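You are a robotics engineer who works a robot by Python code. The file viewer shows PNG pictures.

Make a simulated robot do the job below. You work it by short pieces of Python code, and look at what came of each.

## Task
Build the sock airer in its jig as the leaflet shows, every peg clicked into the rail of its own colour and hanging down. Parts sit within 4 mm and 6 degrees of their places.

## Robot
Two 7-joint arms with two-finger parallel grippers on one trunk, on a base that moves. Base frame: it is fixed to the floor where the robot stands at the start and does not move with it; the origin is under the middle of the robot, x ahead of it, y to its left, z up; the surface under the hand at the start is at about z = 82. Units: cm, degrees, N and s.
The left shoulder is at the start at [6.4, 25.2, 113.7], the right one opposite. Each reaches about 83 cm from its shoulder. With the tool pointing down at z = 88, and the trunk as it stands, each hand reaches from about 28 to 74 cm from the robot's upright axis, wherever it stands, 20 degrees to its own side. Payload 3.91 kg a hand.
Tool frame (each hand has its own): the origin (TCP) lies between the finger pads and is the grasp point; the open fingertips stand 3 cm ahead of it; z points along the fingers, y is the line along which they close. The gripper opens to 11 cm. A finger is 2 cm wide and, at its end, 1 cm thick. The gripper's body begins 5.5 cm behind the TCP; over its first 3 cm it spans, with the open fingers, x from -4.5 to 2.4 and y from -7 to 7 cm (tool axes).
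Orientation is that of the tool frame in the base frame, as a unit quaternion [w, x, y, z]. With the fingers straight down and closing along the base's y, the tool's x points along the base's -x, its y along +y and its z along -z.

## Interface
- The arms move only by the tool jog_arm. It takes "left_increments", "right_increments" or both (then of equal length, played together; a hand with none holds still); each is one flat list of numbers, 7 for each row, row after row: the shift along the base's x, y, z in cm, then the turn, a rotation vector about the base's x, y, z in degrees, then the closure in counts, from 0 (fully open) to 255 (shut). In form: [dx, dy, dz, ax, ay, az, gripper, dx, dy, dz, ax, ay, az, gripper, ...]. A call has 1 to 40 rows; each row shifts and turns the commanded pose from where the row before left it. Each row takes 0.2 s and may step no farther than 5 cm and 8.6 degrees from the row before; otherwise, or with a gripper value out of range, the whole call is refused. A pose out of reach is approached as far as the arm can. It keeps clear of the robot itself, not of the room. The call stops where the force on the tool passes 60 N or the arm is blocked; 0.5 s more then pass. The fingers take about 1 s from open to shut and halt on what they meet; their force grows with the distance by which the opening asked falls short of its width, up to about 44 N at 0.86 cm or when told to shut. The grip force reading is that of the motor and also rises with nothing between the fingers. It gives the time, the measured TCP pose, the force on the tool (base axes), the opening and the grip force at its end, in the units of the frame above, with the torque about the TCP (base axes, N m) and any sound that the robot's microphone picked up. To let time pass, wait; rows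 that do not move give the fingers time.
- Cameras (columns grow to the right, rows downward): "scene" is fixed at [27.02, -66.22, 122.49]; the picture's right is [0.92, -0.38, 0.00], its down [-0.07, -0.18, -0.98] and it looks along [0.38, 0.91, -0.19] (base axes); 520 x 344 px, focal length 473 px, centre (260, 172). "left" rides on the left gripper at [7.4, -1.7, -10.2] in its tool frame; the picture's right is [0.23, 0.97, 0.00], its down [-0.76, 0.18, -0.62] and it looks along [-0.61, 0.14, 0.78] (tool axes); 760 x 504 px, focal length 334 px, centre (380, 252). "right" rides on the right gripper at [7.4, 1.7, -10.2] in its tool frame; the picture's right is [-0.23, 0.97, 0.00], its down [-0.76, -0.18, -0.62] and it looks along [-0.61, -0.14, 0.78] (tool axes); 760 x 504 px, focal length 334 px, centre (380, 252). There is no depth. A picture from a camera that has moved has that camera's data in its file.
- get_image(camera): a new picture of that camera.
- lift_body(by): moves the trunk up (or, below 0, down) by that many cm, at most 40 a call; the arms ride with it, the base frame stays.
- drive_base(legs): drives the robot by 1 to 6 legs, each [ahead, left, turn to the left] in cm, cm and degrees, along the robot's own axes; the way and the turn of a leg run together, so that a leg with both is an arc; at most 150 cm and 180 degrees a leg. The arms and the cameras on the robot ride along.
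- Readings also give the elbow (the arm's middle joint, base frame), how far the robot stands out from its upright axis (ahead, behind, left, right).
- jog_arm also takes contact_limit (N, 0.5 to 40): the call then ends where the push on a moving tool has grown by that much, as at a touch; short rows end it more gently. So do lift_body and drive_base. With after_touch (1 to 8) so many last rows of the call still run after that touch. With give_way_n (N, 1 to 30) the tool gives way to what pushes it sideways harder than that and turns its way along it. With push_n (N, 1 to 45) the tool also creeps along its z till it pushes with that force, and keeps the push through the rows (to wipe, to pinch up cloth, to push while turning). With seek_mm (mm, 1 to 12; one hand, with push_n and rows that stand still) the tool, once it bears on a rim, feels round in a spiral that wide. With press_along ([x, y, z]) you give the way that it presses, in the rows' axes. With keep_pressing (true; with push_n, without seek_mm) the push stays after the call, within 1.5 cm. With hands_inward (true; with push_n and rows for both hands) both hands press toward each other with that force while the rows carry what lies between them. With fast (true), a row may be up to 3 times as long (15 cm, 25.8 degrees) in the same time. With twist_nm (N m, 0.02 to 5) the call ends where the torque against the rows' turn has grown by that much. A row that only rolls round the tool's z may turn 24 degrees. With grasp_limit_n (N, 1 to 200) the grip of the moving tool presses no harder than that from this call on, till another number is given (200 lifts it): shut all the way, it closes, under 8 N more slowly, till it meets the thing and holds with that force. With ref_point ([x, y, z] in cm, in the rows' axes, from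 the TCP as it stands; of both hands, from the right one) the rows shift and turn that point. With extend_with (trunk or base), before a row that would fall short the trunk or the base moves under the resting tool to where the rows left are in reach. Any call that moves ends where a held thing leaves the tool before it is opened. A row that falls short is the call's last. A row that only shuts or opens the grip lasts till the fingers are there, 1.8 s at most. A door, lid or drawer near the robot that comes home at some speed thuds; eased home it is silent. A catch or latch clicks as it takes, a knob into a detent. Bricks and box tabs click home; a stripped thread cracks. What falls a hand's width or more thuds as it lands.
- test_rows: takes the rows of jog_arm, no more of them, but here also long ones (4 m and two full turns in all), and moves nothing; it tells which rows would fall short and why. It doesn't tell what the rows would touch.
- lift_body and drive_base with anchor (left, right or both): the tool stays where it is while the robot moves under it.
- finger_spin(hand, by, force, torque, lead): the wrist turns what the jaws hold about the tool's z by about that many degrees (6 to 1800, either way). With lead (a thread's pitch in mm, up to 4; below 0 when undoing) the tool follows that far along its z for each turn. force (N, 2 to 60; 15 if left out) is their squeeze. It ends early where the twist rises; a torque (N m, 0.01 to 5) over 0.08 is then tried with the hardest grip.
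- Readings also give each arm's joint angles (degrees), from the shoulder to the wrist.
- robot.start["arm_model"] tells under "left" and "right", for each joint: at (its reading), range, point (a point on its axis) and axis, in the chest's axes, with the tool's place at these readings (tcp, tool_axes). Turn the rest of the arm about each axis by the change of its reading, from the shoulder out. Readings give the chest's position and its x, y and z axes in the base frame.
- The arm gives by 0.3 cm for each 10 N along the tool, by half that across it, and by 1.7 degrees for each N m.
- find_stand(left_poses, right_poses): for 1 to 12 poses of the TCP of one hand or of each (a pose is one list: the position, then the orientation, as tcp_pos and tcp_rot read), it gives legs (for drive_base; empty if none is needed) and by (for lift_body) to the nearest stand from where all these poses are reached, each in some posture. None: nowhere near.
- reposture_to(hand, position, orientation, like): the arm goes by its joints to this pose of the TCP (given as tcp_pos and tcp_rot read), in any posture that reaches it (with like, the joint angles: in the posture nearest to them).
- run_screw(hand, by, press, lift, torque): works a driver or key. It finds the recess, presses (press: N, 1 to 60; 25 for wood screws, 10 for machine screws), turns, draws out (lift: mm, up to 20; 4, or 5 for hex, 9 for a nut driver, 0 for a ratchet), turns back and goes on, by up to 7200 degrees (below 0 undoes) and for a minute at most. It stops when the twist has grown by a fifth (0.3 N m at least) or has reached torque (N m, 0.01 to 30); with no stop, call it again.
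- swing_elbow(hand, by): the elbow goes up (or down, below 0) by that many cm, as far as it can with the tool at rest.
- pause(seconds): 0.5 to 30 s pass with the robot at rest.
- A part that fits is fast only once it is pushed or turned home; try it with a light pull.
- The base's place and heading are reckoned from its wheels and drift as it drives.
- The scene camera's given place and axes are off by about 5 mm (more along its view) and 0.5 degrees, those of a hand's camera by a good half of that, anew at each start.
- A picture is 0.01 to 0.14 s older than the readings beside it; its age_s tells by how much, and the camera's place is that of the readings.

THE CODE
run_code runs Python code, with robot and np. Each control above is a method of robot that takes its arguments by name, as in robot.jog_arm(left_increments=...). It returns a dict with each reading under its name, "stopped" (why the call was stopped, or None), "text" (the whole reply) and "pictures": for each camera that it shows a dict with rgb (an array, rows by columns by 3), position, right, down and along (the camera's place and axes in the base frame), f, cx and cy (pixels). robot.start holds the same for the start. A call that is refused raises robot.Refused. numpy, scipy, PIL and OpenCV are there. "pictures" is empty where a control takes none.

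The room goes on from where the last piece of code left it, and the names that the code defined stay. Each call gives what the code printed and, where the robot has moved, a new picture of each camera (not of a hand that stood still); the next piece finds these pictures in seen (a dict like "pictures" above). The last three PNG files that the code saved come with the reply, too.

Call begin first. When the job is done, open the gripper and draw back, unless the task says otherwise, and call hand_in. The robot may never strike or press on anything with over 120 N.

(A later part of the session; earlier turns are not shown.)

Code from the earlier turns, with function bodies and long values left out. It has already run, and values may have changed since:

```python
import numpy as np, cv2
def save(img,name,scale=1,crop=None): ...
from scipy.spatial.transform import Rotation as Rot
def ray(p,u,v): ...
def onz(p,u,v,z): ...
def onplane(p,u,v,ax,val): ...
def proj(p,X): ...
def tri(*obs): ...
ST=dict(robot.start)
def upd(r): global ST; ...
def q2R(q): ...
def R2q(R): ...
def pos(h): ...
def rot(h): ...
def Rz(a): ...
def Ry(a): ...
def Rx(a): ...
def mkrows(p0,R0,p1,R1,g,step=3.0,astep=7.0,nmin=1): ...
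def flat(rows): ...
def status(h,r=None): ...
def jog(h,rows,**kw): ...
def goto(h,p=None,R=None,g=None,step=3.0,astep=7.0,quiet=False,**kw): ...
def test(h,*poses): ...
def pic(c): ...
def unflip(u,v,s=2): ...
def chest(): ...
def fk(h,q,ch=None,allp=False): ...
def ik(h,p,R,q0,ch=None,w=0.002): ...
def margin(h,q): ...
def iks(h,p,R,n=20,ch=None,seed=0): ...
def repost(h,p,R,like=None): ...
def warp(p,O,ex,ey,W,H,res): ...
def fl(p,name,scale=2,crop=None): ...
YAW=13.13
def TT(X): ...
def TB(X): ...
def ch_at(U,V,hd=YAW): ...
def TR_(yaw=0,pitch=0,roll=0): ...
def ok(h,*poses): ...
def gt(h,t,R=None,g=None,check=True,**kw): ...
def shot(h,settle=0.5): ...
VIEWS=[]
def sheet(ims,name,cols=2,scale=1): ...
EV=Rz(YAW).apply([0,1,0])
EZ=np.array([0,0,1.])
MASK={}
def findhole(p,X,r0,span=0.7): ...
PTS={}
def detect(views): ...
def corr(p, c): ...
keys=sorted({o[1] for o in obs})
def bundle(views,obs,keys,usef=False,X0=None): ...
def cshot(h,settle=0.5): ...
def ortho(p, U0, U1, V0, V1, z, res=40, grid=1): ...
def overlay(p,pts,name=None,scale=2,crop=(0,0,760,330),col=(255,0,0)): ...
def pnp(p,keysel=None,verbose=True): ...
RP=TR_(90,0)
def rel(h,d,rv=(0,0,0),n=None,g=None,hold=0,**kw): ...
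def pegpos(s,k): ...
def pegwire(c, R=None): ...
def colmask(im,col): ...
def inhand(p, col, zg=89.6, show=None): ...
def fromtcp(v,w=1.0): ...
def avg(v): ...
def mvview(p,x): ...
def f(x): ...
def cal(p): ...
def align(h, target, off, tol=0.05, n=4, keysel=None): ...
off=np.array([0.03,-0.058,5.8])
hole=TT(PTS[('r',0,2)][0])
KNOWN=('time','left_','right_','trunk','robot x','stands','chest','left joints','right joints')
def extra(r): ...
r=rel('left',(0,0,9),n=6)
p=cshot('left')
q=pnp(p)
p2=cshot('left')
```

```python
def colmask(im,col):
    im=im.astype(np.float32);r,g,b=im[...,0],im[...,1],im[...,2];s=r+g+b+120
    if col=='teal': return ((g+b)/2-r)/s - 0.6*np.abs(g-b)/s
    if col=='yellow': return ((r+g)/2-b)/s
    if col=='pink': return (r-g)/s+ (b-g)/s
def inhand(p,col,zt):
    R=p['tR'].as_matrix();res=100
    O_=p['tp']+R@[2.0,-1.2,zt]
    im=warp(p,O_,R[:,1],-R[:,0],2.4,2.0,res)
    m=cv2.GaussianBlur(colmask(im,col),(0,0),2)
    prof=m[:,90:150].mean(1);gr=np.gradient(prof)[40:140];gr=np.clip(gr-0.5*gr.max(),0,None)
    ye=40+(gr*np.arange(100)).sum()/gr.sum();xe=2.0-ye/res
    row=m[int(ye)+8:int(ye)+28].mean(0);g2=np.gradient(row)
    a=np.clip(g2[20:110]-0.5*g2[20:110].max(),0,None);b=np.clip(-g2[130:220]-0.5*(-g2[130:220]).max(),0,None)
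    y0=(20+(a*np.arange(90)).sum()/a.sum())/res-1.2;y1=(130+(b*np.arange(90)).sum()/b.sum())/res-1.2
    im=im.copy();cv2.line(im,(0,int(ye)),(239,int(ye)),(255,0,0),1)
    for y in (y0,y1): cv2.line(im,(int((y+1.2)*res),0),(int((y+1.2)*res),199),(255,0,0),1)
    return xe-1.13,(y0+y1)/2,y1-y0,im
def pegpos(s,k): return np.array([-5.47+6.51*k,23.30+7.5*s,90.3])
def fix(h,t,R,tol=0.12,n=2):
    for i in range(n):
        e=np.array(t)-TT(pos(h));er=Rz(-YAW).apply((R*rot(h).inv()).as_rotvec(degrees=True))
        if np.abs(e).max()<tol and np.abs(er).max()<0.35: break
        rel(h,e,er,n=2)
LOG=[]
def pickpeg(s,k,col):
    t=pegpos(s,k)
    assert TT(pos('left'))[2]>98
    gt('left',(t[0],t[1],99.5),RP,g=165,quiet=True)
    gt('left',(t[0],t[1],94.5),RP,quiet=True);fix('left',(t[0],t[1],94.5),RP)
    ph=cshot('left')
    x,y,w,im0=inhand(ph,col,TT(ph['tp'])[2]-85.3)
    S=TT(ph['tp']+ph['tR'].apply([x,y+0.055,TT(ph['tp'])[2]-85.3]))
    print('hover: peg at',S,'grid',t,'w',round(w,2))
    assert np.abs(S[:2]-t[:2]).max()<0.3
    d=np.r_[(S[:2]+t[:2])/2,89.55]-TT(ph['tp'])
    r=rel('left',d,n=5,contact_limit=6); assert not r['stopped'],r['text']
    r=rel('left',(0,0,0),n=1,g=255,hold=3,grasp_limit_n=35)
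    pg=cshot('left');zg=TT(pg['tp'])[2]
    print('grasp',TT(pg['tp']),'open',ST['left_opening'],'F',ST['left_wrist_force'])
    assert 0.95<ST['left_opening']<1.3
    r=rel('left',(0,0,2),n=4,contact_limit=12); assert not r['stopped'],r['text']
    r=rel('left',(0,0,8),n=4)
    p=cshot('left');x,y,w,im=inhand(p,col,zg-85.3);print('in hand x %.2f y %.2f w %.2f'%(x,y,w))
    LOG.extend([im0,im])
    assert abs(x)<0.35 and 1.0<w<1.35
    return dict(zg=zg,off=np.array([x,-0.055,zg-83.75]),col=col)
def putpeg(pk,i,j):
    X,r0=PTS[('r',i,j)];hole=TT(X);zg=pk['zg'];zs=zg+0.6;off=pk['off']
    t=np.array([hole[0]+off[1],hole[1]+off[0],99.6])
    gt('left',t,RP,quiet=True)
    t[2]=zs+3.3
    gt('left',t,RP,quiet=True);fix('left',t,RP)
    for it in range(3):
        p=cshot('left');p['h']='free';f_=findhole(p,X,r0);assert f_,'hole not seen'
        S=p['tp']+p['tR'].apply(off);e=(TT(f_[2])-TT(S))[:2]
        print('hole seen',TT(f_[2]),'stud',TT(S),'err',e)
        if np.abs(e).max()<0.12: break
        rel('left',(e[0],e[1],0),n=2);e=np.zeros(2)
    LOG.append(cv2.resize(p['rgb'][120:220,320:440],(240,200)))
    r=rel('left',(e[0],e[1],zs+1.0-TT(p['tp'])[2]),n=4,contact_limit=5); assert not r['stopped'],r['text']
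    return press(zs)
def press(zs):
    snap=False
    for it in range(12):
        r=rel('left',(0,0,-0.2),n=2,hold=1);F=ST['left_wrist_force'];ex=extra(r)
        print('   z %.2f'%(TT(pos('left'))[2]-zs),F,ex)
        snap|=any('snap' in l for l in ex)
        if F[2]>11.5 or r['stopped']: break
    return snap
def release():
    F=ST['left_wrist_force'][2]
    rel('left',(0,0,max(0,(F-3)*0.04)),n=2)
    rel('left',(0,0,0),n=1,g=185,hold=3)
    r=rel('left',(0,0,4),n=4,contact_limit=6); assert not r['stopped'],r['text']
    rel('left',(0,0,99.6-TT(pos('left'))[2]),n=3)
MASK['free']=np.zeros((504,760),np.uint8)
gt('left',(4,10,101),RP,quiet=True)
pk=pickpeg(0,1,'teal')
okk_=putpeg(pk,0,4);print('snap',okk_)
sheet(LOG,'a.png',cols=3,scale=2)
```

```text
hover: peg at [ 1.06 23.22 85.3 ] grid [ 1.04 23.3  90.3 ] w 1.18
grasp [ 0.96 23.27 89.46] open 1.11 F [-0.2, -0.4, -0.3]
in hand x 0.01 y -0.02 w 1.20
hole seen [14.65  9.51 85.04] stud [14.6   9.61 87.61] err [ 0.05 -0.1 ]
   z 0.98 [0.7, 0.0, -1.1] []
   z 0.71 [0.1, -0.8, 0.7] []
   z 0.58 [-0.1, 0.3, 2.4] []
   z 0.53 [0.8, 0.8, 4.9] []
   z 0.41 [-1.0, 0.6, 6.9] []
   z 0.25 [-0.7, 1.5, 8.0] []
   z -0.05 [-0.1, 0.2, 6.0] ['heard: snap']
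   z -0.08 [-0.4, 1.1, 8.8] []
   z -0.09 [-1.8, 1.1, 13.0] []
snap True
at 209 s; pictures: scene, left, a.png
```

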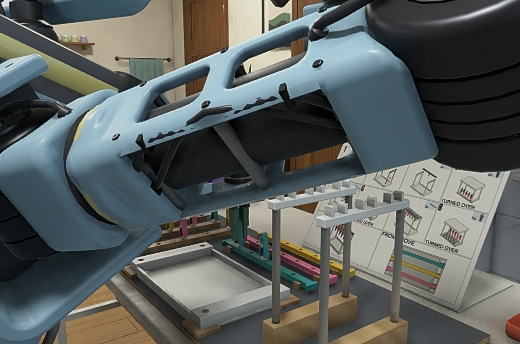

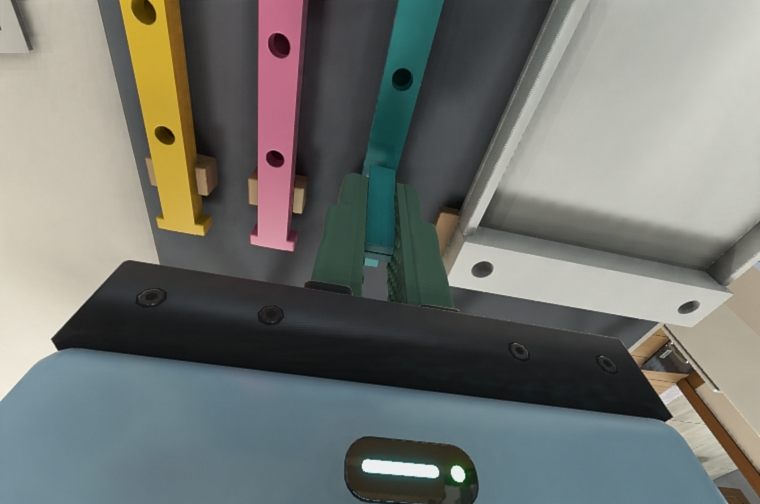

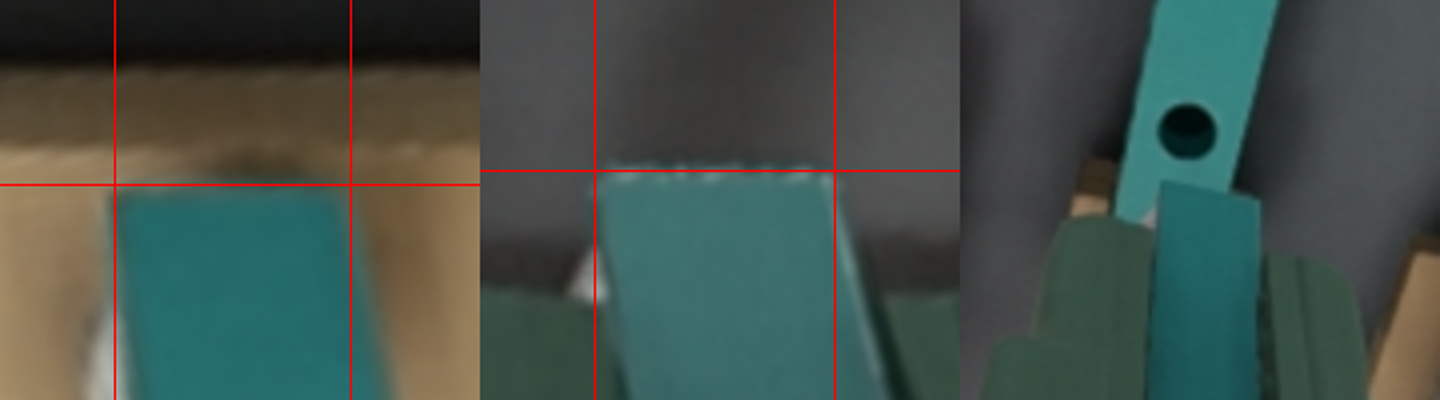

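```python
release();LOG=[]
DONE={(0,2),(0,4)}
def run(jobs):
    global pk
    for s,k,col,i,j in jobs:
        print('==',col,(s,k),'->',(i,j))
        pk=pickpeg(s,k,col)
        if not putpeg(pk,i,j): print('NO SNAP');return False
        DONE.add((i,j));release()
    return True
try: run([(1,0,'teal',0,3),(1,4,'teal',0,1),(2,2,'teal',0,0)])
finally: sheet(LOG,'a.png',cols=6)
```

```text
== teal (1, 0) -> (0, 3)
hover: peg at [-5.44 30.79 85.3 ] grid [-5.47 30.8  90.3 ] w 1.15
grasp [-5.43 30.75 89.51] open 1.13 F [-0.5, -0.4, 0.3]
in hand x -0.01 y -0.05 w 1.20
hole seen [14.54  4.81 85.05] stud [14.49  4.86 87.66] err [ 0.04 -0.05]
   z 0.80 [0.4, 0.4, 1.3] []
   z 0.64 [0.5, -0.8, 1.5] []
   z 0.65 [-0.4, -0.2, 4.5] []
   z 0.37 [-0.8, -0.3, 5.2] []
   z 0.29 [-1.0, 0.5, 7.7] []
   z 0.12 [-0.7, -0.7, 6.0] ['heard: snap']
   z -0.04 [-1.3, 0.8, 7.4] []
   z -0.05 [-0.9, 2.3, 11.8] []
== teal (1, 4) -> (0, 1)
hover: peg at [20.5  30.88 85.3 ] grid [20.57 30.8  90.3 ] w 1.16
grasp [20.51 30.81 89.41] open 1.11 F [0.8, 0.0, 0.3]
in hand x 0.03 y -0.03 w 1.19
hole seen [14.68 -4.79 85.04] stud [14.69 -4.85 87.77] err [-0.01  0.06]
   z 0.77 [-0.5, -0.8, 1.4] []
   z 0.61 [1.0, -1.1, 3.0] []
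   z 0.55 [-0.1, 0.2, 4.8] []
   z 0.53 [0.0, 0.7, 6.9] []
   z 0.24 [-1.5, 1.4, 6.2] []
   z 0.12 [-1.0, 0.7, 6.4] ['heard: snap']
   z 0.14 [-1.0, 0.1, 9.3] []
   z 0.14 [-0.5, 1.6, 11.8] []
== teal (2, 2) -> (0, 0)
hover: peg at [ 7.53 38.25 85.3 ] grid [ 7.55 38.3  90.3 ] w 1.17
grasp [ 7.52 38.37 89.51] open 1.12 F [-1.3, -0.4, -0.1]
in hand x -0.03 y -0.02 w 1.15
hole seen [14.55 -9.45 85.03] stud [14.54 -9.64 87.63] err [0.02 0.18]
hole seen [14.62 -9.45 85.03] stud [14.59 -9.49 87.63] err [0.04 0.03]
   z 0.70 [-0.4, 0.3, 0.9] []
   z 0.62 [-0.6, 0.1, 1.4] []
   z 0.57 [0.1, 0.0, 3.8] []
   z 0.37 [-0.1, 0.4, 5.7] []
   z 0.31 [-0.1, 1.1, 7.2] []
   z 0.11 [0.4, 0.5, 6.6] []
   z -0.06 [0.7, 0.2, 5.4] ['heard: snap']
   z -0.08 [0.0, -0.3, 10.0] []
   z -0.09 [-0.7, 1.2, 13.4] []
at 305 s; pictures: scene, left, a.png
```

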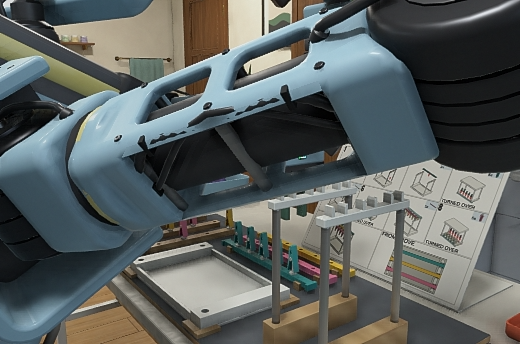

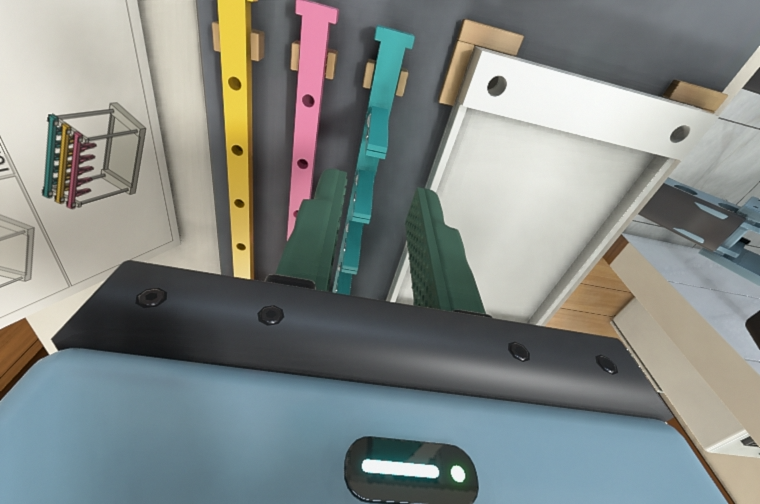

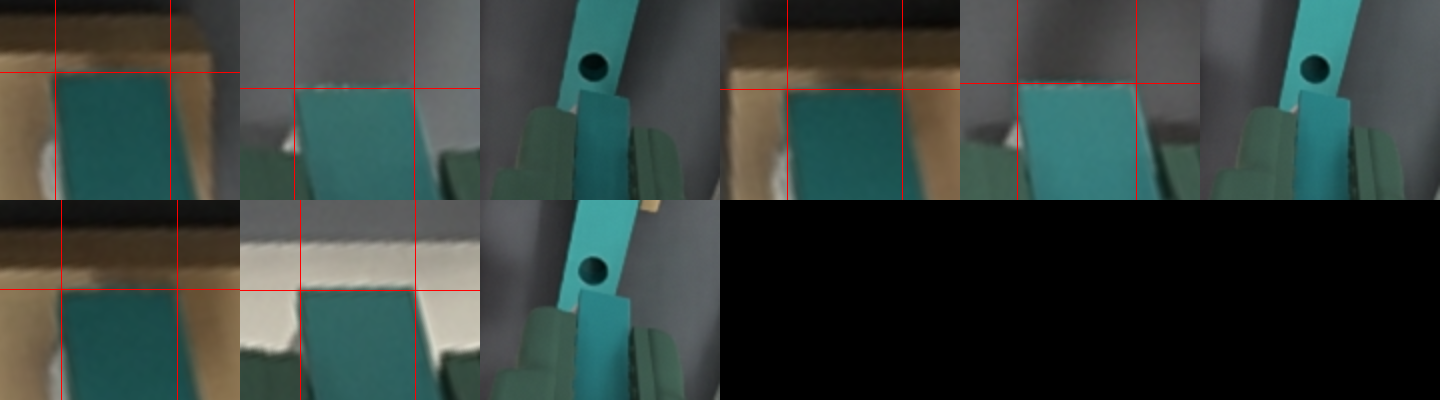

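```python
LOG=[]
try: run([(0,4,'yellow',2,4),(1,2,'yellow',2,3),(0,0,'yellow',2,2)])
finally: sheet(LOG,'a.png',cols=6)
```

```text
== yellow (0, 4) -> (2, 4)
hover: peg at [20.6  23.28 85.3 ] grid [20.57 23.3  90.3 ] w 1.19
grasp [20.54 23.26 89.61] open 1.13 F [0.0, -0.3, 0.0]
in hand x -0.11 y -0.03 w 1.22
hole seen [24.59  9.5  85.02] stud [24.5   9.67 87.74] err [ 0.09 -0.17]
hole seen [24.66  9.43 85.02] stud [24.73  9.48 87.8 ] err [-0.07 -0.05]
   z 0.80 [0.5, 0.0, 0.0] []
   z 0.63 [-0.7, 0.1, 2.4] []
   z 0.54 [-0.3, 1.2, 4.5] []
   z 0.25 [-0.3, -0.2, 6.6] []
   z 0.33 [-0.3, 0.8, 7.7] []
   z 0.09 [-0.6, 0.8, 5.8] ['heard: snap']
   z 0.07 [-0.7, -0.5, 7.6] []
   z 0.06 [-0.3, 0.5, 11.6] []
== yellow (1, 2) -> (2, 3)
hover: peg at [ 7.55 30.77 85.3 ] grid [ 7.55 30.8  90.3 ] w 1.19
grasp [ 7.57 30.8  89.47] open 1.14 F [0.6, -0.4, -0.6]
in hand x 0.07 y -0.03 w 1.22
hole seen [24.57  4.65 85.04] stud [24.48  4.71 87.52] err [ 0.09 -0.06]
   z 0.95 [-0.6, 0.3, -0.5] []
   z 0.61 [0.3, -0.5, 1.3] []
   z 0.54 [-1.6, -0.9, 4.7] []
   z 0.60 [2.0, 0.1, 5.2] []
   z 0.43 [0.3, -1.1, 6.3] []
   z 0.20 [0.4, 0.2, 6.1] ['heard: snap']
   z 0.01 [-0.7, 0.1, 7.1] []
   z 0.00 [-2.3, -0.1, 11.6] []
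== yellow (0, 0) -> (2, 2)
hover: peg at [-5.46 23.19 85.3 ] grid [-5.47 23.3  90.3 ] w 1.37
grasp [-5.52 23.28 89.53] open 1.11 F [-0.1, 0.1, -0.5]
in hand x 0.02 y -0.05 w 1.24
hole seen [24.61 -0.2  85.04] stud [24.52 -0.12 87.67] err [ 0.1  -0.09]
   z 0.88 [0.9, 0.4, 0.2] []
   z 0.70 [-0.6, 0.1, 1.1] []
   z 0.58 [0.5, 0.5, 3.0] []
   z 0.65 [0.2, -0.3, 4.7] []
   z 0.32 [0.1, 0.1, 7.2] []
   z 0.18 [-0.2, 0.6, 6.0] []
   z -0.03 [-0.4, 0.7, 5.6] ['heard: snap']
   z -0.01 [-0.2, 0.6, 10.9] []
   z -0.02 [0.1, 0.0, 12.7] []
at 393 s; pictures: scene, left, a.png
```

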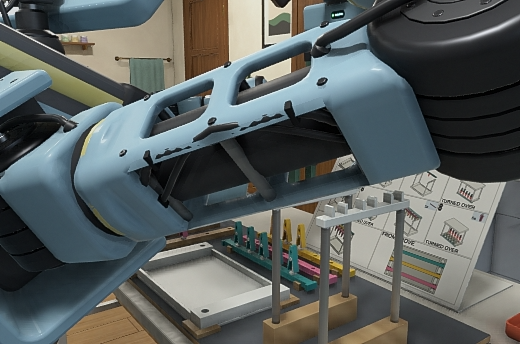

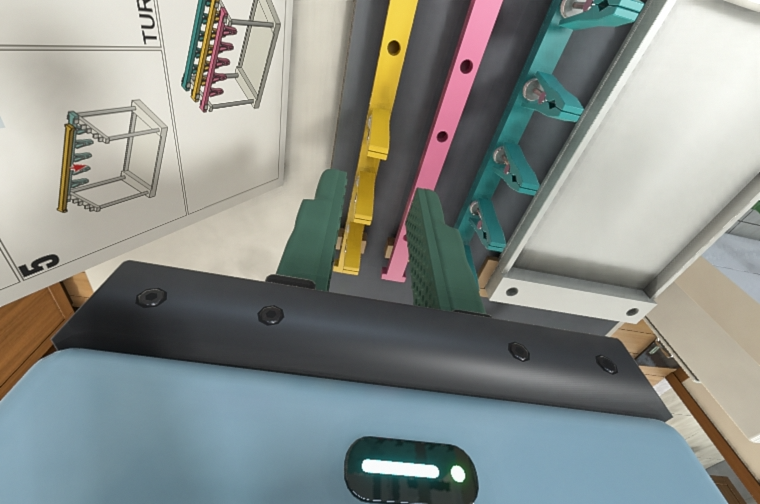

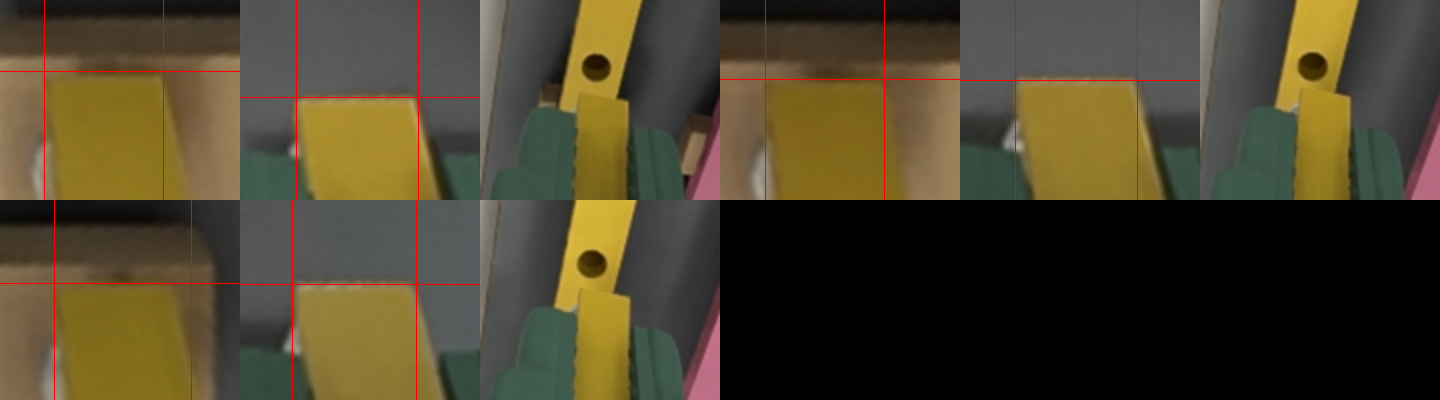

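```python
LOG=[]
assert ok('left',(TB((24.6,-9.7,99.6)),RP),(TB((24.6,-9.7,89.3)),RP))
try: run([(2,1,'yellow',2,1),(2,3,'yellow',2,0)])
finally: sheet(LOG,'a.png',cols=6)
```

```text
== yellow (2, 1) -> (2, 1)
hover: peg at [ 1.   38.38 85.3 ] grid [ 1.04 38.3  90.3 ] w 1.18
grasp [ 1.04 38.16 89.41] open 1.12 F [2.2, 1.8, 0.6]
in hand x -0.07 y -0.04 w 1.16
hole seen [24.6  -4.95 85.04] stud [24.61 -4.92 87.64] err [-0.01 -0.03]
   z 0.87 [-0.7, -0.1, 0.9] []
   z 0.73 [-0.5, 0.4, 2.2] []
   z 0.62 [-0.3, 0.9, 3.7] []
   z 0.44 [0.0, 0.0, 5.7] []
   z 0.46 [-1.0, 0.4, 7.2] []
   z 0.14 [0.6, 0.3, 6.1] []
   z -0.03 [1.5, 0.1, 7.1] ['heard: snap']
   z -0.04 [-0.3, 0.8, 11.3] []
   z -0.05 [-1.3, -0.6, 13.7] []
== yellow (2, 3) -> (2, 0)
hover: peg at [13.97 38.31 85.3 ] grid [14.06 38.3  90.3 ] w 1.18
grasp [14.08 38.45 89.49] open 1.13 F [0.3, 0.1, -0.2]
in hand x 0.10 y -0.02 w 1.17
hole seen [24.57 -9.69 85.04] stud [24.55 -9.5  87.68] err [ 0.02 -0.2 ]
hole seen [24.58 -9.79 85.04] stud [24.6  -9.82 87.69] err [-0.01  0.03]
   z 0.80 [-0.4, 0.5, 0.6] []
   z 0.57 [0.5, 0.7, 3.1] []
   z 0.53 [-0.6, 0.9, 3.8] []
   z 0.48 [0.0, 0.1, 6.0] []
   z 0.23 [0.3, 0.1, 7.2] []
   z -0.00 [0.3, 0.9, 5.2] ['heard: snap']
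   z -0.11 [-0.1, 0.5, 8.3] []
   z -0.12 [-0.9, 0.1, 11.4] []
   z -0.13 [-1.2, 0.8, 15.2] []
at 459 s; pictures: scene, left, a.png
```

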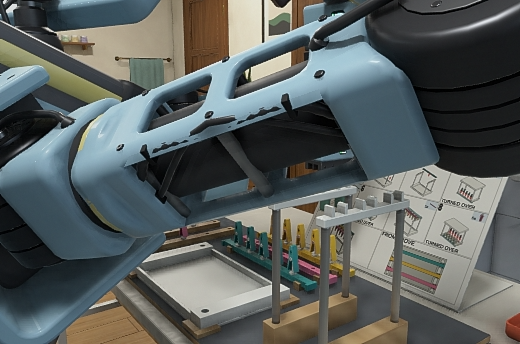

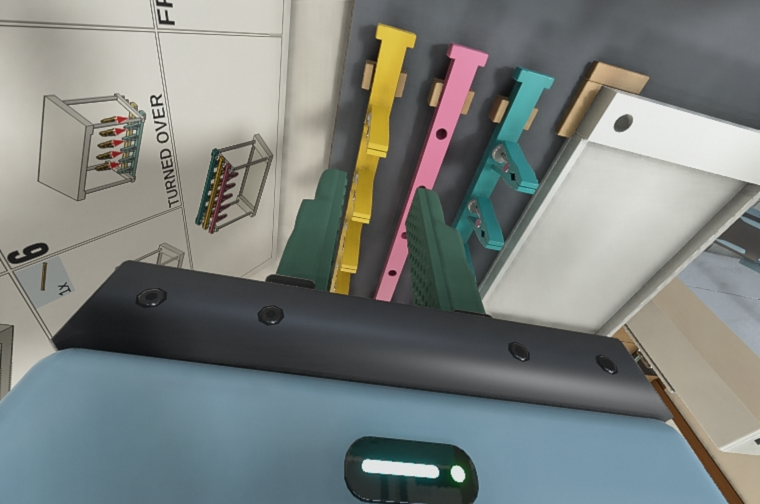

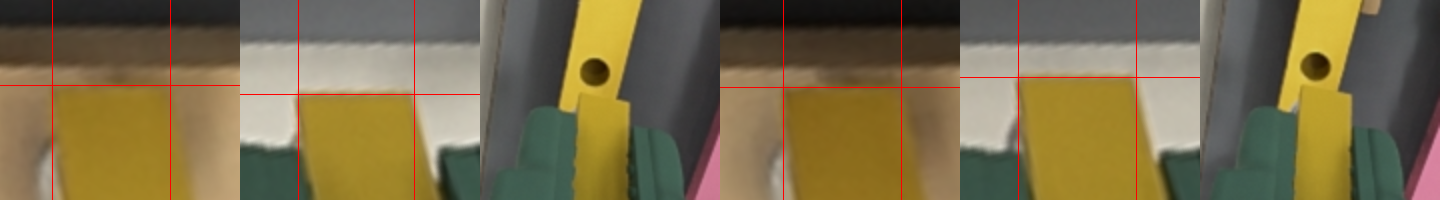

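```python
LOG=[]
try: run([(0,2,'pink',1,4),(1,1,'pink',1,3),(1,3,'pink',1,2)])
finally: sheet(LOG,'a.png',cols=6)
```

```text
== pink (0, 2) -> (1, 4)
hover: peg at [ 7.49 23.22 85.3 ] grid [ 7.55 23.3  90.3 ] w 1.2
grasp [ 7.54 23.28 89.5 ] open 1.12 F [1.1, -0.7, 0.5]
in hand x 0.08 y -0.04 w 1.23
hole seen [19.58  9.44 85.03] stud [19.46  9.63 87.68] err [ 0.12 -0.19]
hole seen [19.62  9.4  85.03] stud [19.58  9.44 87.64] err [ 0.04 -0.03]
   z 0.89 [0.5, 0.8, 0.3] []
   z 0.66 [1.3, -0.1, 2.4] []
   z 0.69 [-1.0, 0.3, 3.3] []
   z 0.56 [-0.2, 0.3, 4.9] []
   z 0.41 [-1.2, 0.4, 7.2] []
   z 0.34 [0.1, 0.0, 5.4] []
   z 0.01 [-1.8, 0.5, 6.9] ['heard: snap']
   z -0.00 [-1.6, 2.3, 11.0] []
   z -0.00 [-0.9, 1.0, 14.8] []
== pink (1, 1) -> (1, 3)
hover: peg at [ 1.01 30.83 85.3 ] grid [ 1.04 30.8  90.3 ] w 1.2
grasp [ 1.12 30.83 89.48] open 1.14 F [0.5, 0.7, 2.0]
in hand x -0.03 y -0.05 w 1.22
hole seen [19.62  4.69 85.03] stud [19.65  4.77 87.78] err [-0.02 -0.08]
   z 0.84 [0.2, 0.1, 1.6] []
   z 0.72 [0.5, -0.2, 2.0] []
   z 0.63 [-0.5, 0.4, 4.7] []
   z 0.56 [0.2, 1.1, 6.7] []
   z 0.48 [-1.4, 0.2, 7.5] []
   z 0.15 [-1.1, 0.2, 5.9] ['heard: snap']
   z 0.02 [-1.4, 0.9, 9.8] []
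   z 0.02 [-1.2, 1.4, 11.6] []
== pink (1, 3) -> (1, 2)
hover: peg at [14.03 30.75 85.3 ] grid [14.06 30.8  90.3 ] w 1.22
grasp [14.12 30.68 89.59] open 1.14 F [-1.0, 0.5, -0.3]
in hand x -0.11 y -0.03 w 1.24
hole seen [19.65 -0.11 85.04] stud [19.61 -0.13 87.62] err [0.04 0.03]
   z 0.86 [-0.3, -0.2, -0.1] []
   z 0.61 [0.8, -0.2, 1.5] []
   z 0.46 [0.6, 0.1, 3.6] []
   z 0.47 [0.4, 0.3, 4.6] []
   z 0.40 [0.4, 0.8, 8.0] []
   z 0.06 [-0.6, 0.2, 5.6] []
   z -0.07 [-0.2, -0.2, 7.2] ['heard: snap']
   z -0.07 [-1.5, 0.1, 11.1] []
   z -0.08 [-0.9, 0.9, 14.2] []
at 549 s; pictures: scene, left, a.png
```

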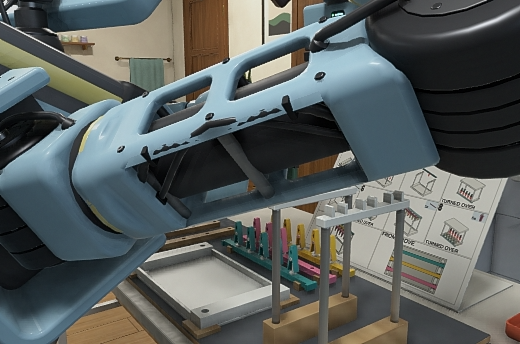

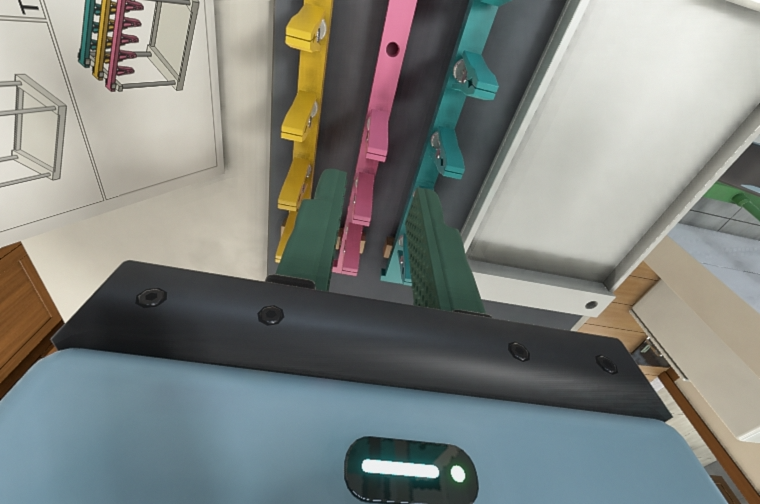

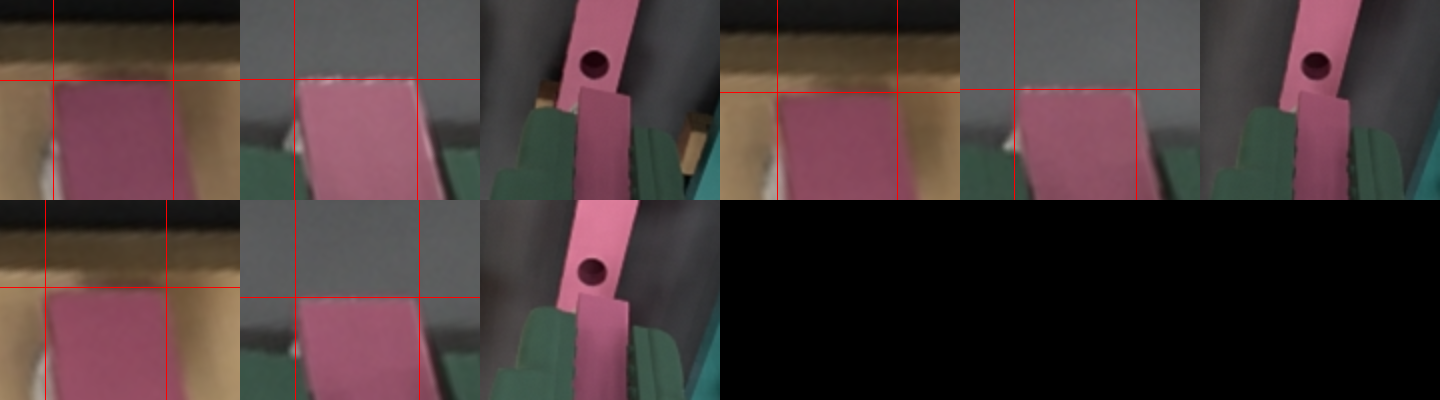

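```python
LOG=[]
good=run([(2,0,'pink',1,1),(2,4,'pink',1,0)])
if good:
    gt('left',(8,0,102),TR_(30,10),g=0,quiet=True)
    gt('left',(4,0,99),TR_(-5,28),g=0)
    p2=cshot('left');fl(p2,'a.png',3,(130,0,630,300))
```

```text
== pink (2, 0) -> (1, 1)
hover: peg at [-5.48 38.32 85.3 ] grid [-5.47 38.3  90.3 ] w 1.19
grasp [-5.43 38.32 89.56] open 1.11 F [0.2, 0.6, 0.7]
in hand x -0.01 y -0.02 w 1.17
hole seen [19.56 -4.74 85.04] stud [19.61 -4.89 87.73] err [-0.05  0.15]
hole seen [19.54 -4.78 85.04] stud [19.56 -4.77 87.67] err [-0.02 -0.02]
   z 0.88 [0.1, 0.5, 0.4] []
   z 0.72 [-0.1, 0.1, 1.8] []
   z 0.57 [-0.3, 1.1, 1.6] []
   z 0.49 [-0.8, 0.9, 5.3] []
   z 0.46 [-1.1, 0.8, 7.8] []
   z 0.18 [-0.8, 0.0, 6.4] []
   z 0.02 [-1.2, -0.5, 6.2] ['heard: snap']
   z 0.00 [-0.5, 0.5, 10.3] []
   z -0.01 [-0.1, 2.4, 14.2] []
== pink (2, 4) -> (1, 0)
hover: peg at [20.46 38.2  85.3 ] grid [20.57 38.3  90.3 ] w 1.22
grasp [20.54 38.39 89.49] open 1.11 F [0.7, -0.4, -0.1]
in hand x 0.09 y -0.04 w 1.18
hole seen [19.62 -9.58 85.04] stud [19.6  -9.72 87.57] err [0.02 0.14]
hole seen [19.57 -9.64 85.04] stud [19.61 -9.63 87.57] err [-0.04 -0.02]
   z 0.89 [1.1, -0.5, 0.3] []
   z 0.68 [0.6, 0.0, 1.2] []
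   z 0.60 [0.2, -0.1, 4.0] []
   z 0.52 [1.1, -0.2, 5.4] []
   z 0.34 [-0.9, 0.0, 8.2] []
   z 0.22 [-0.5, 0.2, 6.2] []
   z -0.10 [-0.4, 0.5, 6.8] ['heard: snap']
   z -0.11 [-0.6, 1.1, 9.5] []
   z -0.12 [-0.7, 1.3, 13.9] []
left t=619.8 p [53.34 17.56 99.09] F [ 0.8  0.7 -0.2] T [ 0.04 -0.02 -0.01] open 11.0 gf 0.1 stop: None sound: []
   err [-0.31 -0.2   0.09] rot [ 0.12 -0.43 -0.42] q [120.0, 33.7, -90.9, 131.0, -115.2, 89.7, -88.1]
at 620 s; pictures: scene, left, a.png
```

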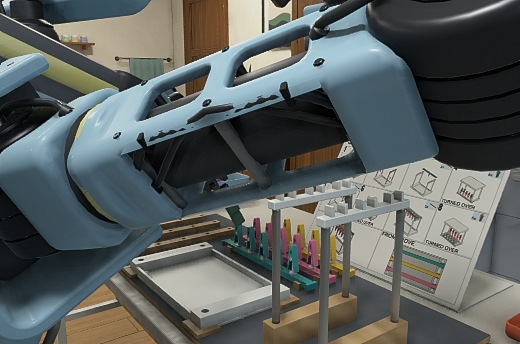

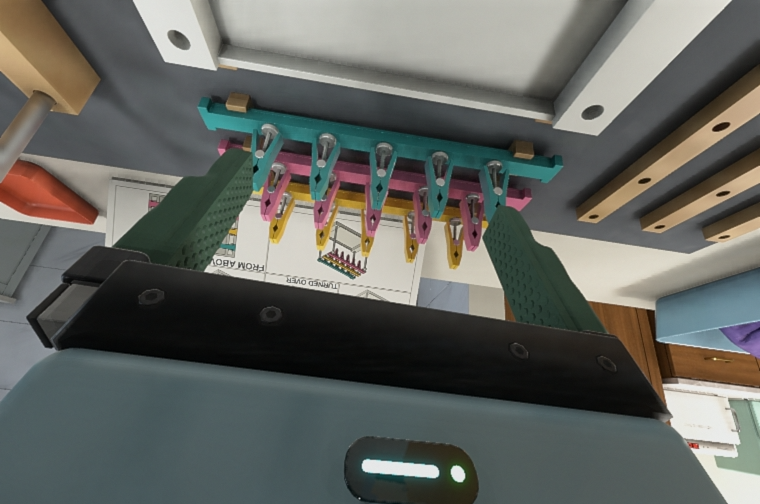

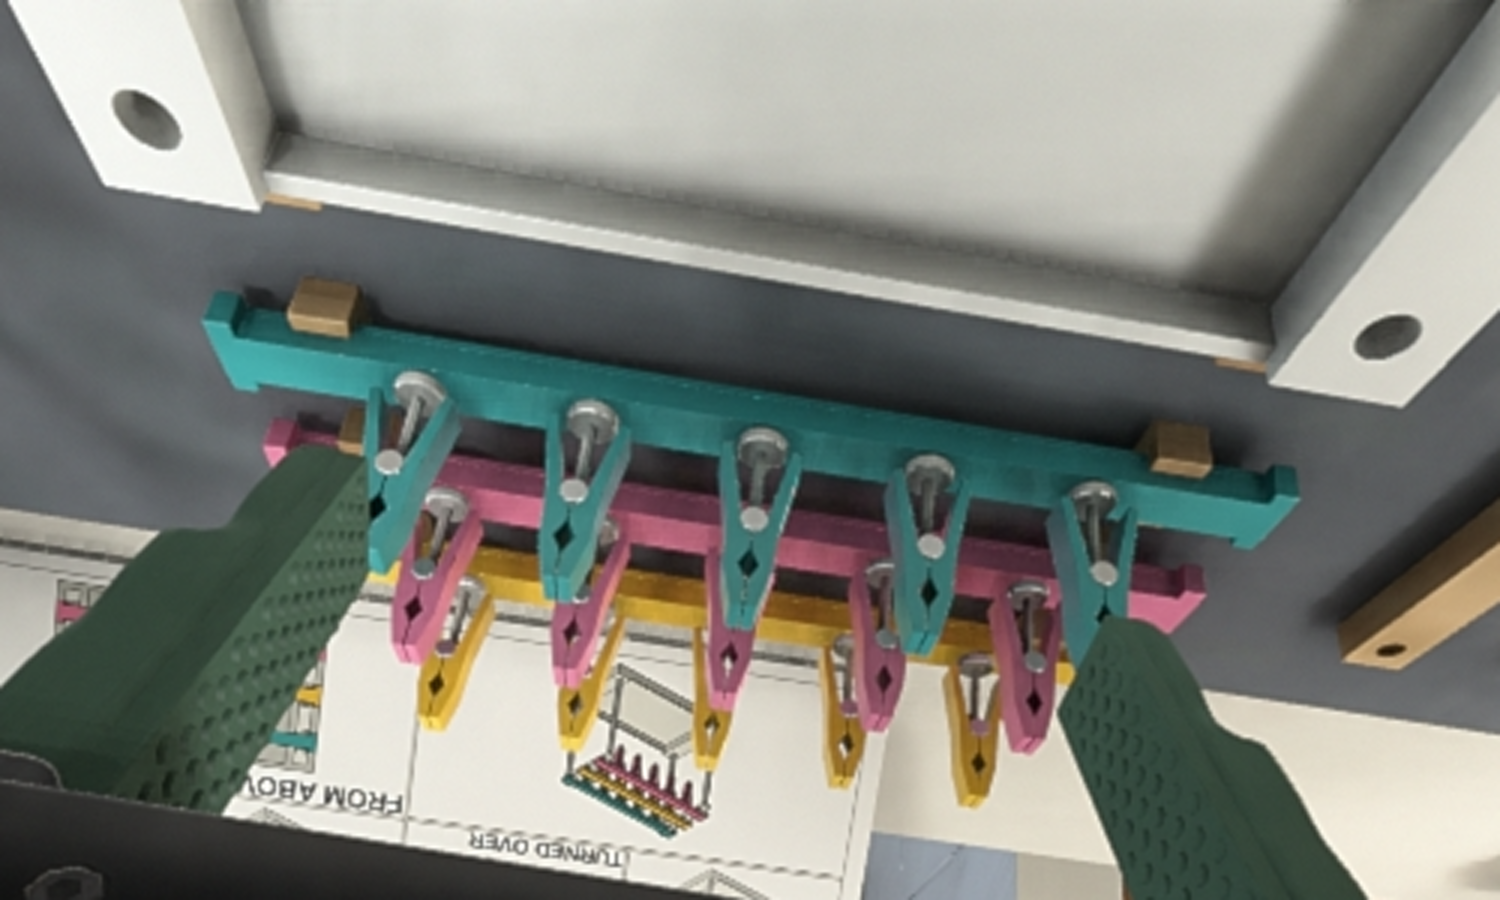

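```python
def vert(p,U,V0,V1,z0,z1,res=50):
    im=warp(p,TB([U,V1,z1]),-EV,-EZ,V1-V0,z1-z0,res).copy()
    for v in np.arange(np.ceil(V0),V1):
        x=int(round((V1-v)*res));cv2.line(im,(x,0),(x,8),(255,0,0),1);cv2.putText(im,'%g'%v,(x-8,20),0,0.4,(255,255,0),1)
    for z in np.arange(np.ceil(z0),z1):
        y=int(round((z1-z)*res));cv2.line(im,(0,y),(8,y),(255,0,0),1);cv2.putText(im,'%g'%z,(10,y+4),0,0.4,(255,255,0),1)
    return im
CV=[cal(v) for v in VIEWS]
a=ortho(CV[8],11,18,5,17,85.04,60);b=ortho(CV[11],11,18,5,17,85.04,60)
c=vert(p2,13.7,5,17,81,88,60);d=vert(p2,12.9,5,17,81,88,60)
sheet([a,b,c,d],'a.png')
```

```text
at 620 s; pictures: a.png
```

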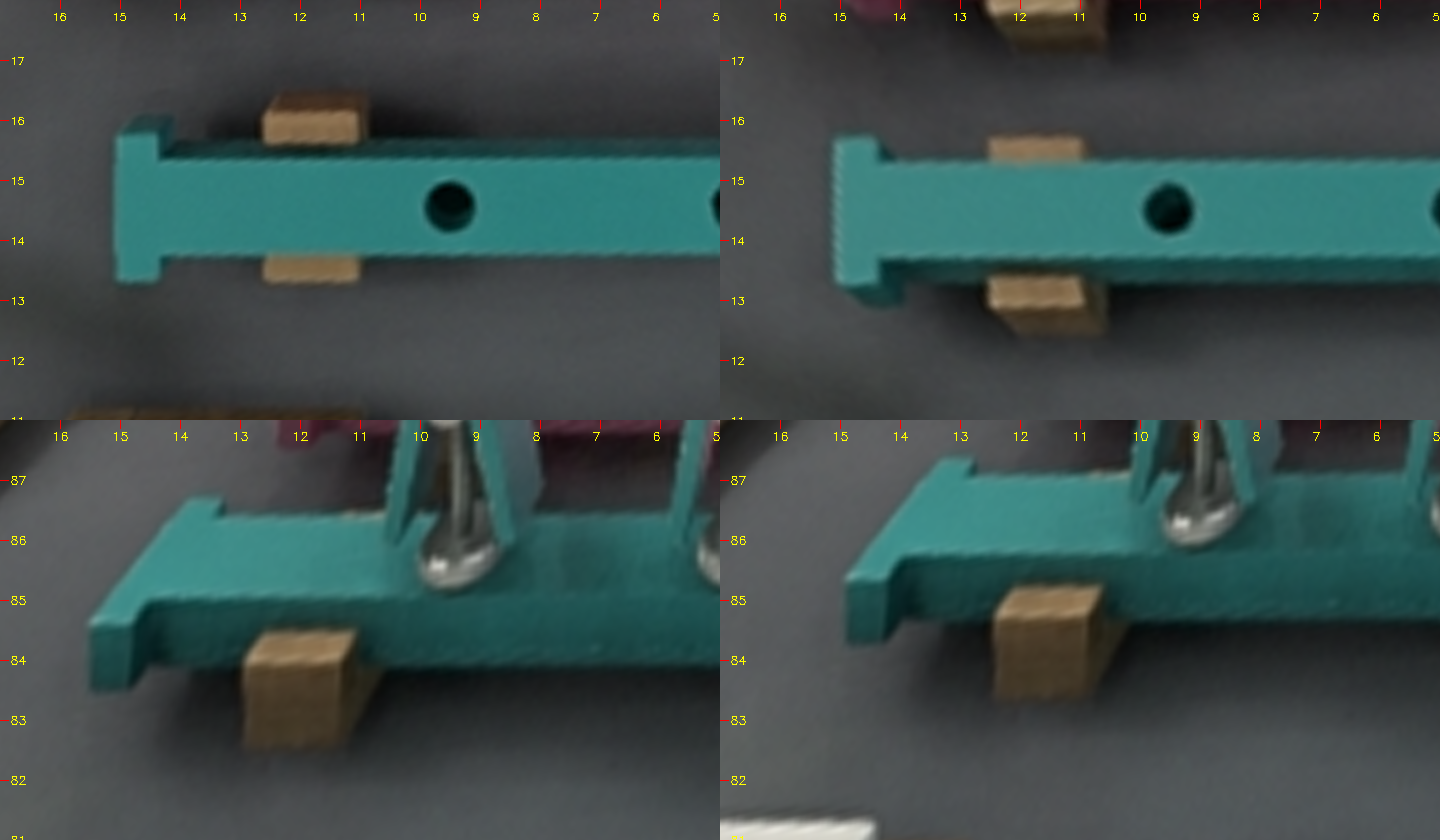

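```python
def RT(cols): return Rz(YAW)*Rot.from_matrix(np.array(cols,float).T)
# rail frame: columns w,a,n ; origin in the middle of the belly face. In the cradle = table axes
RAIL0=Rz(YAW)
TILT=45
RA=TR_(90,-TILT)
A_in_rail=(np.array([0,8.72,86.32-85.04]),RAIL0.inv()*RA)
def B_in_rail(sign): # tool z along +n, camera toward sign*a ; TCP 1.6 above the rail's back
    x=np.array([0,sign,0.]);z=np.array([0,0,1.]);return (np.array([0,0,-2.4]),Rot.from_matrix(np.array([x,np.cross(z,x),z]).T))
def place(c,Rr,rel_): return c+Rr.apply(rel_[0]),Rr*rel_[1]
qL0=np.array([120,45,-85,90,-100,70,-50.]);qR0=np.array([140,15,-90,90,-65,100,-20.])
def follow(h,q,poses,n=6):
    out=[]
    p0,T0=fk(h,q);R0=Rot.from_matrix(T0)
    for p1,R1 in poses:
        rv=(R1*R0.inv()).as_rotvec()
        for s in np.linspace(0,1,n+1)[1:]:
            q,e=ik(h,p0+(p1-p0)*s,Rot.from_rotvec(rv*s)*R0,q,w=0.01);out.append((q,e))
        p0,R0=p1,R1
    return out
qA,e=ik('left',*place(TB([14.58,0,85.04]),RAIL0,A_in_rail),qL0);print('pick teal',qA.round(),e)
qA2,e=ik('left',*place(TB([24.58,0,85.04]),RAIL0,A_in_rail),qL0);print('pick yellow',qA2.round(),e,TT(fk('left',qA2,allp=True)[2][3]))
qB,e=ik('right',TB([5.3,0,109]),TR_(-90,0),qR0);print('place',qB.round(),e)
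for psi in (0,45,90):
  for dl in (0,-20):
    # psi=0: rail upright (a down); psi=90: a toward the robot
    Rr=Rz(YAW+dl)*Ry(psi)*Rx(-90)
    c=TB([8,-8,122])
    oa=follow('left',qA,[place(TB([14,22,105]),RAIL0,A_in_rail),place(c,Rr,A_in_rail)])
    print(psi,dl,'a',(Rz(-YAW)*Rr).apply([0,1,0]),'A',oa[-1][0].round(),max(e for q,e in oa).round(2),TT(fk('left',oa[-1][0],allp=True)[2][3]))
    for sg in (1,-1):
        ob=follow('right',qB,[(TB([5,-5,118]),TR_(-90,0)),place(c,Rr,B_in_rail(sg))])
        print('     B',sg,ob[-1][0].round(),max(e for q,e in ob).round(2),TT(fk('right',ob[-1][0],allp=True)[2][3]))
```

```text
pick teal [ 90.  48. -76.  86. -66.  60. -67.] 0.0006426602026281526
pick yellow [ 93.  29. -67.  51. -68.  74. -80.] 0.0016295188650391696 [ -5.25  29.22 103.32]
place [137.  -3. -92.  77. -69.  92.  -9.] 0.0002689497460385594
0 0 a [-0.  0. -1.] A [  62.   23.  -42.  102.   -4.   42. -109.] 0.01 [-13.38  26.78  90.21]
     B 1 [ 135.   44. -101.  108. -163.  -26.  -94.] 0.02 [ -8.3  -55.62 122.21]
     B -1 [ 98.  36. -52. 108. -54.  38. -36.] 0.01 [ -5.84 -52.56 107.03]
0 -20 a [ 0.  0. -1.] A [ 72.  22. -48.  89.   0.  61. -96.] 0.01 [-9.65 25.74 93.4 ]
     B 1 [ 133.   47.  -95.  124. -164.    6.  -92.] 0.02 [ -9.43 -57.26 121.17]
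     B -1 [ 105.   43.  -62.  124. -110.   23.   23.] 0.03 [ -7.34 -55.68 110.67]
45 0 a [-0.71  0.   -0.71] A [ 55.  30. -42. 138. -15. -17. -66.] 0.01 [-17.48  30.37  89.09]
     B 1 [  93.   33.  -45.  108.  -62.   43. -166.] 0.05 [ -5.6  -50.94 104.58]
     B -1 [104.  40. -61. 108. -44.  33.   1.] 0.01 [ -6.21 -54.05 110.05]
45 -20 a [-0.66  0.24 -0.71] A [ 64.  41. -44. 129.   3.  10. -62.] 0.01 [-16.02  35.82  94.48]
     B 1 [ 129.   47.  -90.  124. -143.    8.  -70.] 0.01 [ -9.06 -57.29 119.62]
     B -1 [ 104.   43.  -61.  124. -110.   24.   67.] 0.06 [ -7.28 -55.51 110.21]
90 0 a [-1.  0. -0.] A [ 155.   43. -107.  144.   13.  -48.   20.] 2.71 [-12.86  36.12 130.18]
     B 1 [  92.   32.  -44.  108.  -63.   44. -120.] 0.02 [ -5.57 -50.68 104.24]
     B -1 [113.  43. -72. 108. -28.  28.  34.] 0.01 [ -6.74 -55.2  113.66]
90 -20 a [-0.94  0.34 -0.  ] A [ 151.   59. -110.  141.   -8.  -14.   28.] 0.04 [-17.25  42.69 124.4 ]
     B 1 [ 120.   47.  -79.  124. -121.   13.  -50.] 0.02 [ -8.34 -57.06 116.27]
     B -1 [ 141.   46. -104.  124.  -35.   -7.   52.] 0.03 [-10.2  -56.91 124.2 ]
at 620 s; pictures: none, as the robot has not moved
```

```python
RH=Rz(YAW)*Rot.from_matrix(np.array([[-1,0,0],[0,0,1],[0,1,0.]]).T)   # w=-U, a=+Z, n=+V
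for c in ((8,-24,110),(6,-22,108),(10,-20,112)):
    pA,RAh=place(TB(c),RH,A_in_rail);pB,RBh=place(TB(c),RH,B_in_rail(1))
    ax=RA.apply([0,0,1]);Rmid=Rot.from_rotvec(-ax*np.pi/2)*RA
    oa=follow('left',qA,[(TB([16,30,100]),RA),(TB([16,30,120]),RA),(pA+[0,0,3],RA),(pA+[0,0,3],Rmid),(pA,RAh)])
    print(c,'A',TT(pA),[(o[0].round().tolist(),round(o[1],2)) for o in oa[11::6]],TT(fk('left',oa[-1][0],allp=True)[2][3]))
    ob=follow('right',qB,[(TB([5,-10,120]),TR_(-90,0)),(pB+[0,0,8],TR_(-90,-60)),(pB,RBh),(pB-6*EV,RBh)])
    print('   B',TT(pB),[(o[0].round().tolist(),round(o[1],2)) for o in ob[5::6]],TT(fk('right',ob[-1][0],allp=True)[2][3]))
print((RBh*TR_(-90,-90).inv()).magnitude(),(RAh*RA.inv()).as_rotvec(degrees=True),ax)
print(ok('right',(TB((5.5,-25,115)),TR_(0,0)),(TB((5.5,-25,107)),TR_(0,0)),(TB((5.5,-25,116)),TR_(0,0)),(TB((0,13.4,113)),TR_(0,0)),(TB((0,13.4,107)),TR_(0,0))))
```

```text
(8, -24, 110) A [  8.   -22.72 118.72] [([126.0, 51.0, -66.0, 52.0, -57.0, 111.0, -70.0], np.float64(0.0)), ([132.0, 9.0, -74.0, 80.0, -66.0, 66.0, -14.0], np.float64(0.0)), ([140.0, 10.0, -86.0, 80.0, -53.0, 58.0, 70.0], np.float64(0.0)), ([150.0, 10.0, -105.0, 84.0, -34.0, 46.0, 149.0], np.float64(0.0))] [ -5.71  18.37 132.26]
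   B [  8.  -26.4 110. ] [([146.0, 11.0, -86.0, 83.0, -62.0, 103.0, -14.0], np.float64(0.0)), ([115.0, 58.0, -65.0, 104.0, -45.0, 67.0, -42.0], np.float64(0.01)), ([83.0, 61.0, -55.0, 107.0, -21.0, 50.0, -78.0], np.float64(0.0)), ([80.0, 67.0, -52.0, 103.0, -16.0, 59.0, -82.0], np.float64(0.0))] [-19.73 -64.57 106.77]
(6, -22, 108) A [  6.   -20.72 116.72] [([126.0, 51.0, -66.0, 52.0, -57.0, 111.0, -70.0], np.float64(0.0)), ([130.0, 14.0, -75.0, 90.0, -68.0, 64.0, -11.0], np.float64(0.0)), ([140.0, 15.0, -87.0, 90.0, -56.0, 55.0, 74.0], np.float64(0.0)), ([151.0, 14.0, -106.0, 93.0, -37.0, 41.0, 151.0], np.float64(0.0))] [ -6.11  21.03 132.25]
   B [  6.  -24.4 108. ] [([146.0, 11.0, -86.0, 83.0, -62.0, 103.0, -14.0], np.float64(0.0)), ([113.0, 59.0, -66.0, 111.0, -47.0, 62.0, -40.0], np.float64(0.01)), ([79.0, 61.0, -54.0, 112.0, -23.0, 46.0, -79.0], np.float64(0.0)), ([75.0, 68.0, -51.0, 108.0, -17.0, 55.0, -84.0], np.float64(0.0))] [-20.68 -64.78 105.96]
(10, -20, 112) A [ 10.   -18.72 120.72] [([126.0, 51.0, -66.0, 52.0, -57.0, 111.0, -70.0], np.float64(0.0)), ([132.0, 12.0, -72.0, 78.0, -63.0, 71.0, -19.0], np.float64(0.0)), ([141.0, 14.0, -85.0, 78.0, -50.0, 63.0, 66.0], np.float64(0.0)), ([150.0, 14.0, -104.0, 82.0, -33.0, 51.0, 145.0], np.float64(0.0))] [ -6.04  21.01 132.14]
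   B [ 10.  -22.4 112. ] [([146.0, 11.0, -86.0, 83.0, -62.0, 103.0, -14.0], np.float64(0.0)), ([117.0, 50.0, -65.0, 99.0, -49.0, 67.0, -38.0], np.float64(0.0)), ([85.0, 53.0, -52.0, 105.0, -30.0, 48.0, -68.0], np.float64(0.0)), ([81.0, 59.0, -47.0, 102.0, -25.0, 56.0, -72.0], np.float64(0.0))] [-16.19 -62.12 104.94]
2.0770370905276122e-16 [  28.91 -123.95 -127.28] [ 0.16 -0.69 -0.71]
right hand would fall short: row 4, 5 (row 4: the arm would meet the other arm; short by 14.0 cm and 0.0 degrees; no clear posture reaches the last pose from here; it does with the base 0.0 cm ahead and 30.0 to the left; with extend_with the robot looks for a place from which the rows are in reach)
False
at 620 s; pictures: scene
```

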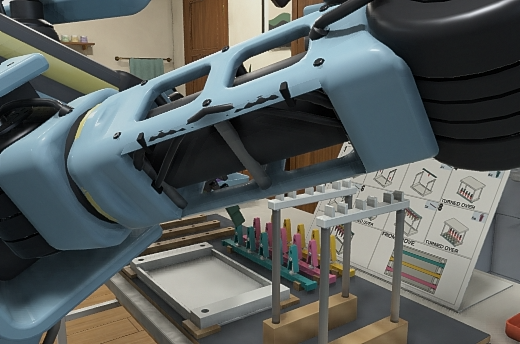

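```python
gt('left',(8,8,104),TR_(45,0),g=180,quiet=True)
gt('left',(14.58,16,102),RP,quiet=True)
pA,_=place(TB([14.58,0,85.04]),RAIL0,A_in_rail);axA=RA.apply([0,0,1])
gt('left',TT(pA-axA*11),RA)
p=cshot('left')
def railwire(c,Rr):
    L=[]
    for z in (0,-1.2):
        L.append(c+Rr.apply([[0.8,-14.4,z],[0.8,14.4,z],[1.22,14.4,z],[1.22,15.15,z],[-1.22,15.15,z],[-1.22,14.4,z],[-0.8,14.4,z],[-0.8,-14.4,z],[-1.22,-14.4,z],[-1.22,-15.15,z],[1.22,-15.15,z],[1.22,-14.4,z],[0.8,-14.4,z]]))
    return L
overlay(p,railwire(TB([14.58,0,85.04]),RAIL0),'a.png',3,(200,0,600,330))
print('elbow',TT(ST['left_elbow']))
```

```text
left t=627.7 p [60.18 36.35 94.2 ] F [ 0.2 -0.5  0.3] T [-0.02  0.    0.02] open 3.21 gf 0.0 stop: None sound: []
   err [-0.02  0.12  0.1 ] rot [ 0.02 -0.06  0.53] q [97.0, 57.0, -71.8, 87.4, -59.7, 70.8, -68.2]
elbow [-13.84  41.85 107.69]
at 628 s; pictures: scene, left, a.png
```

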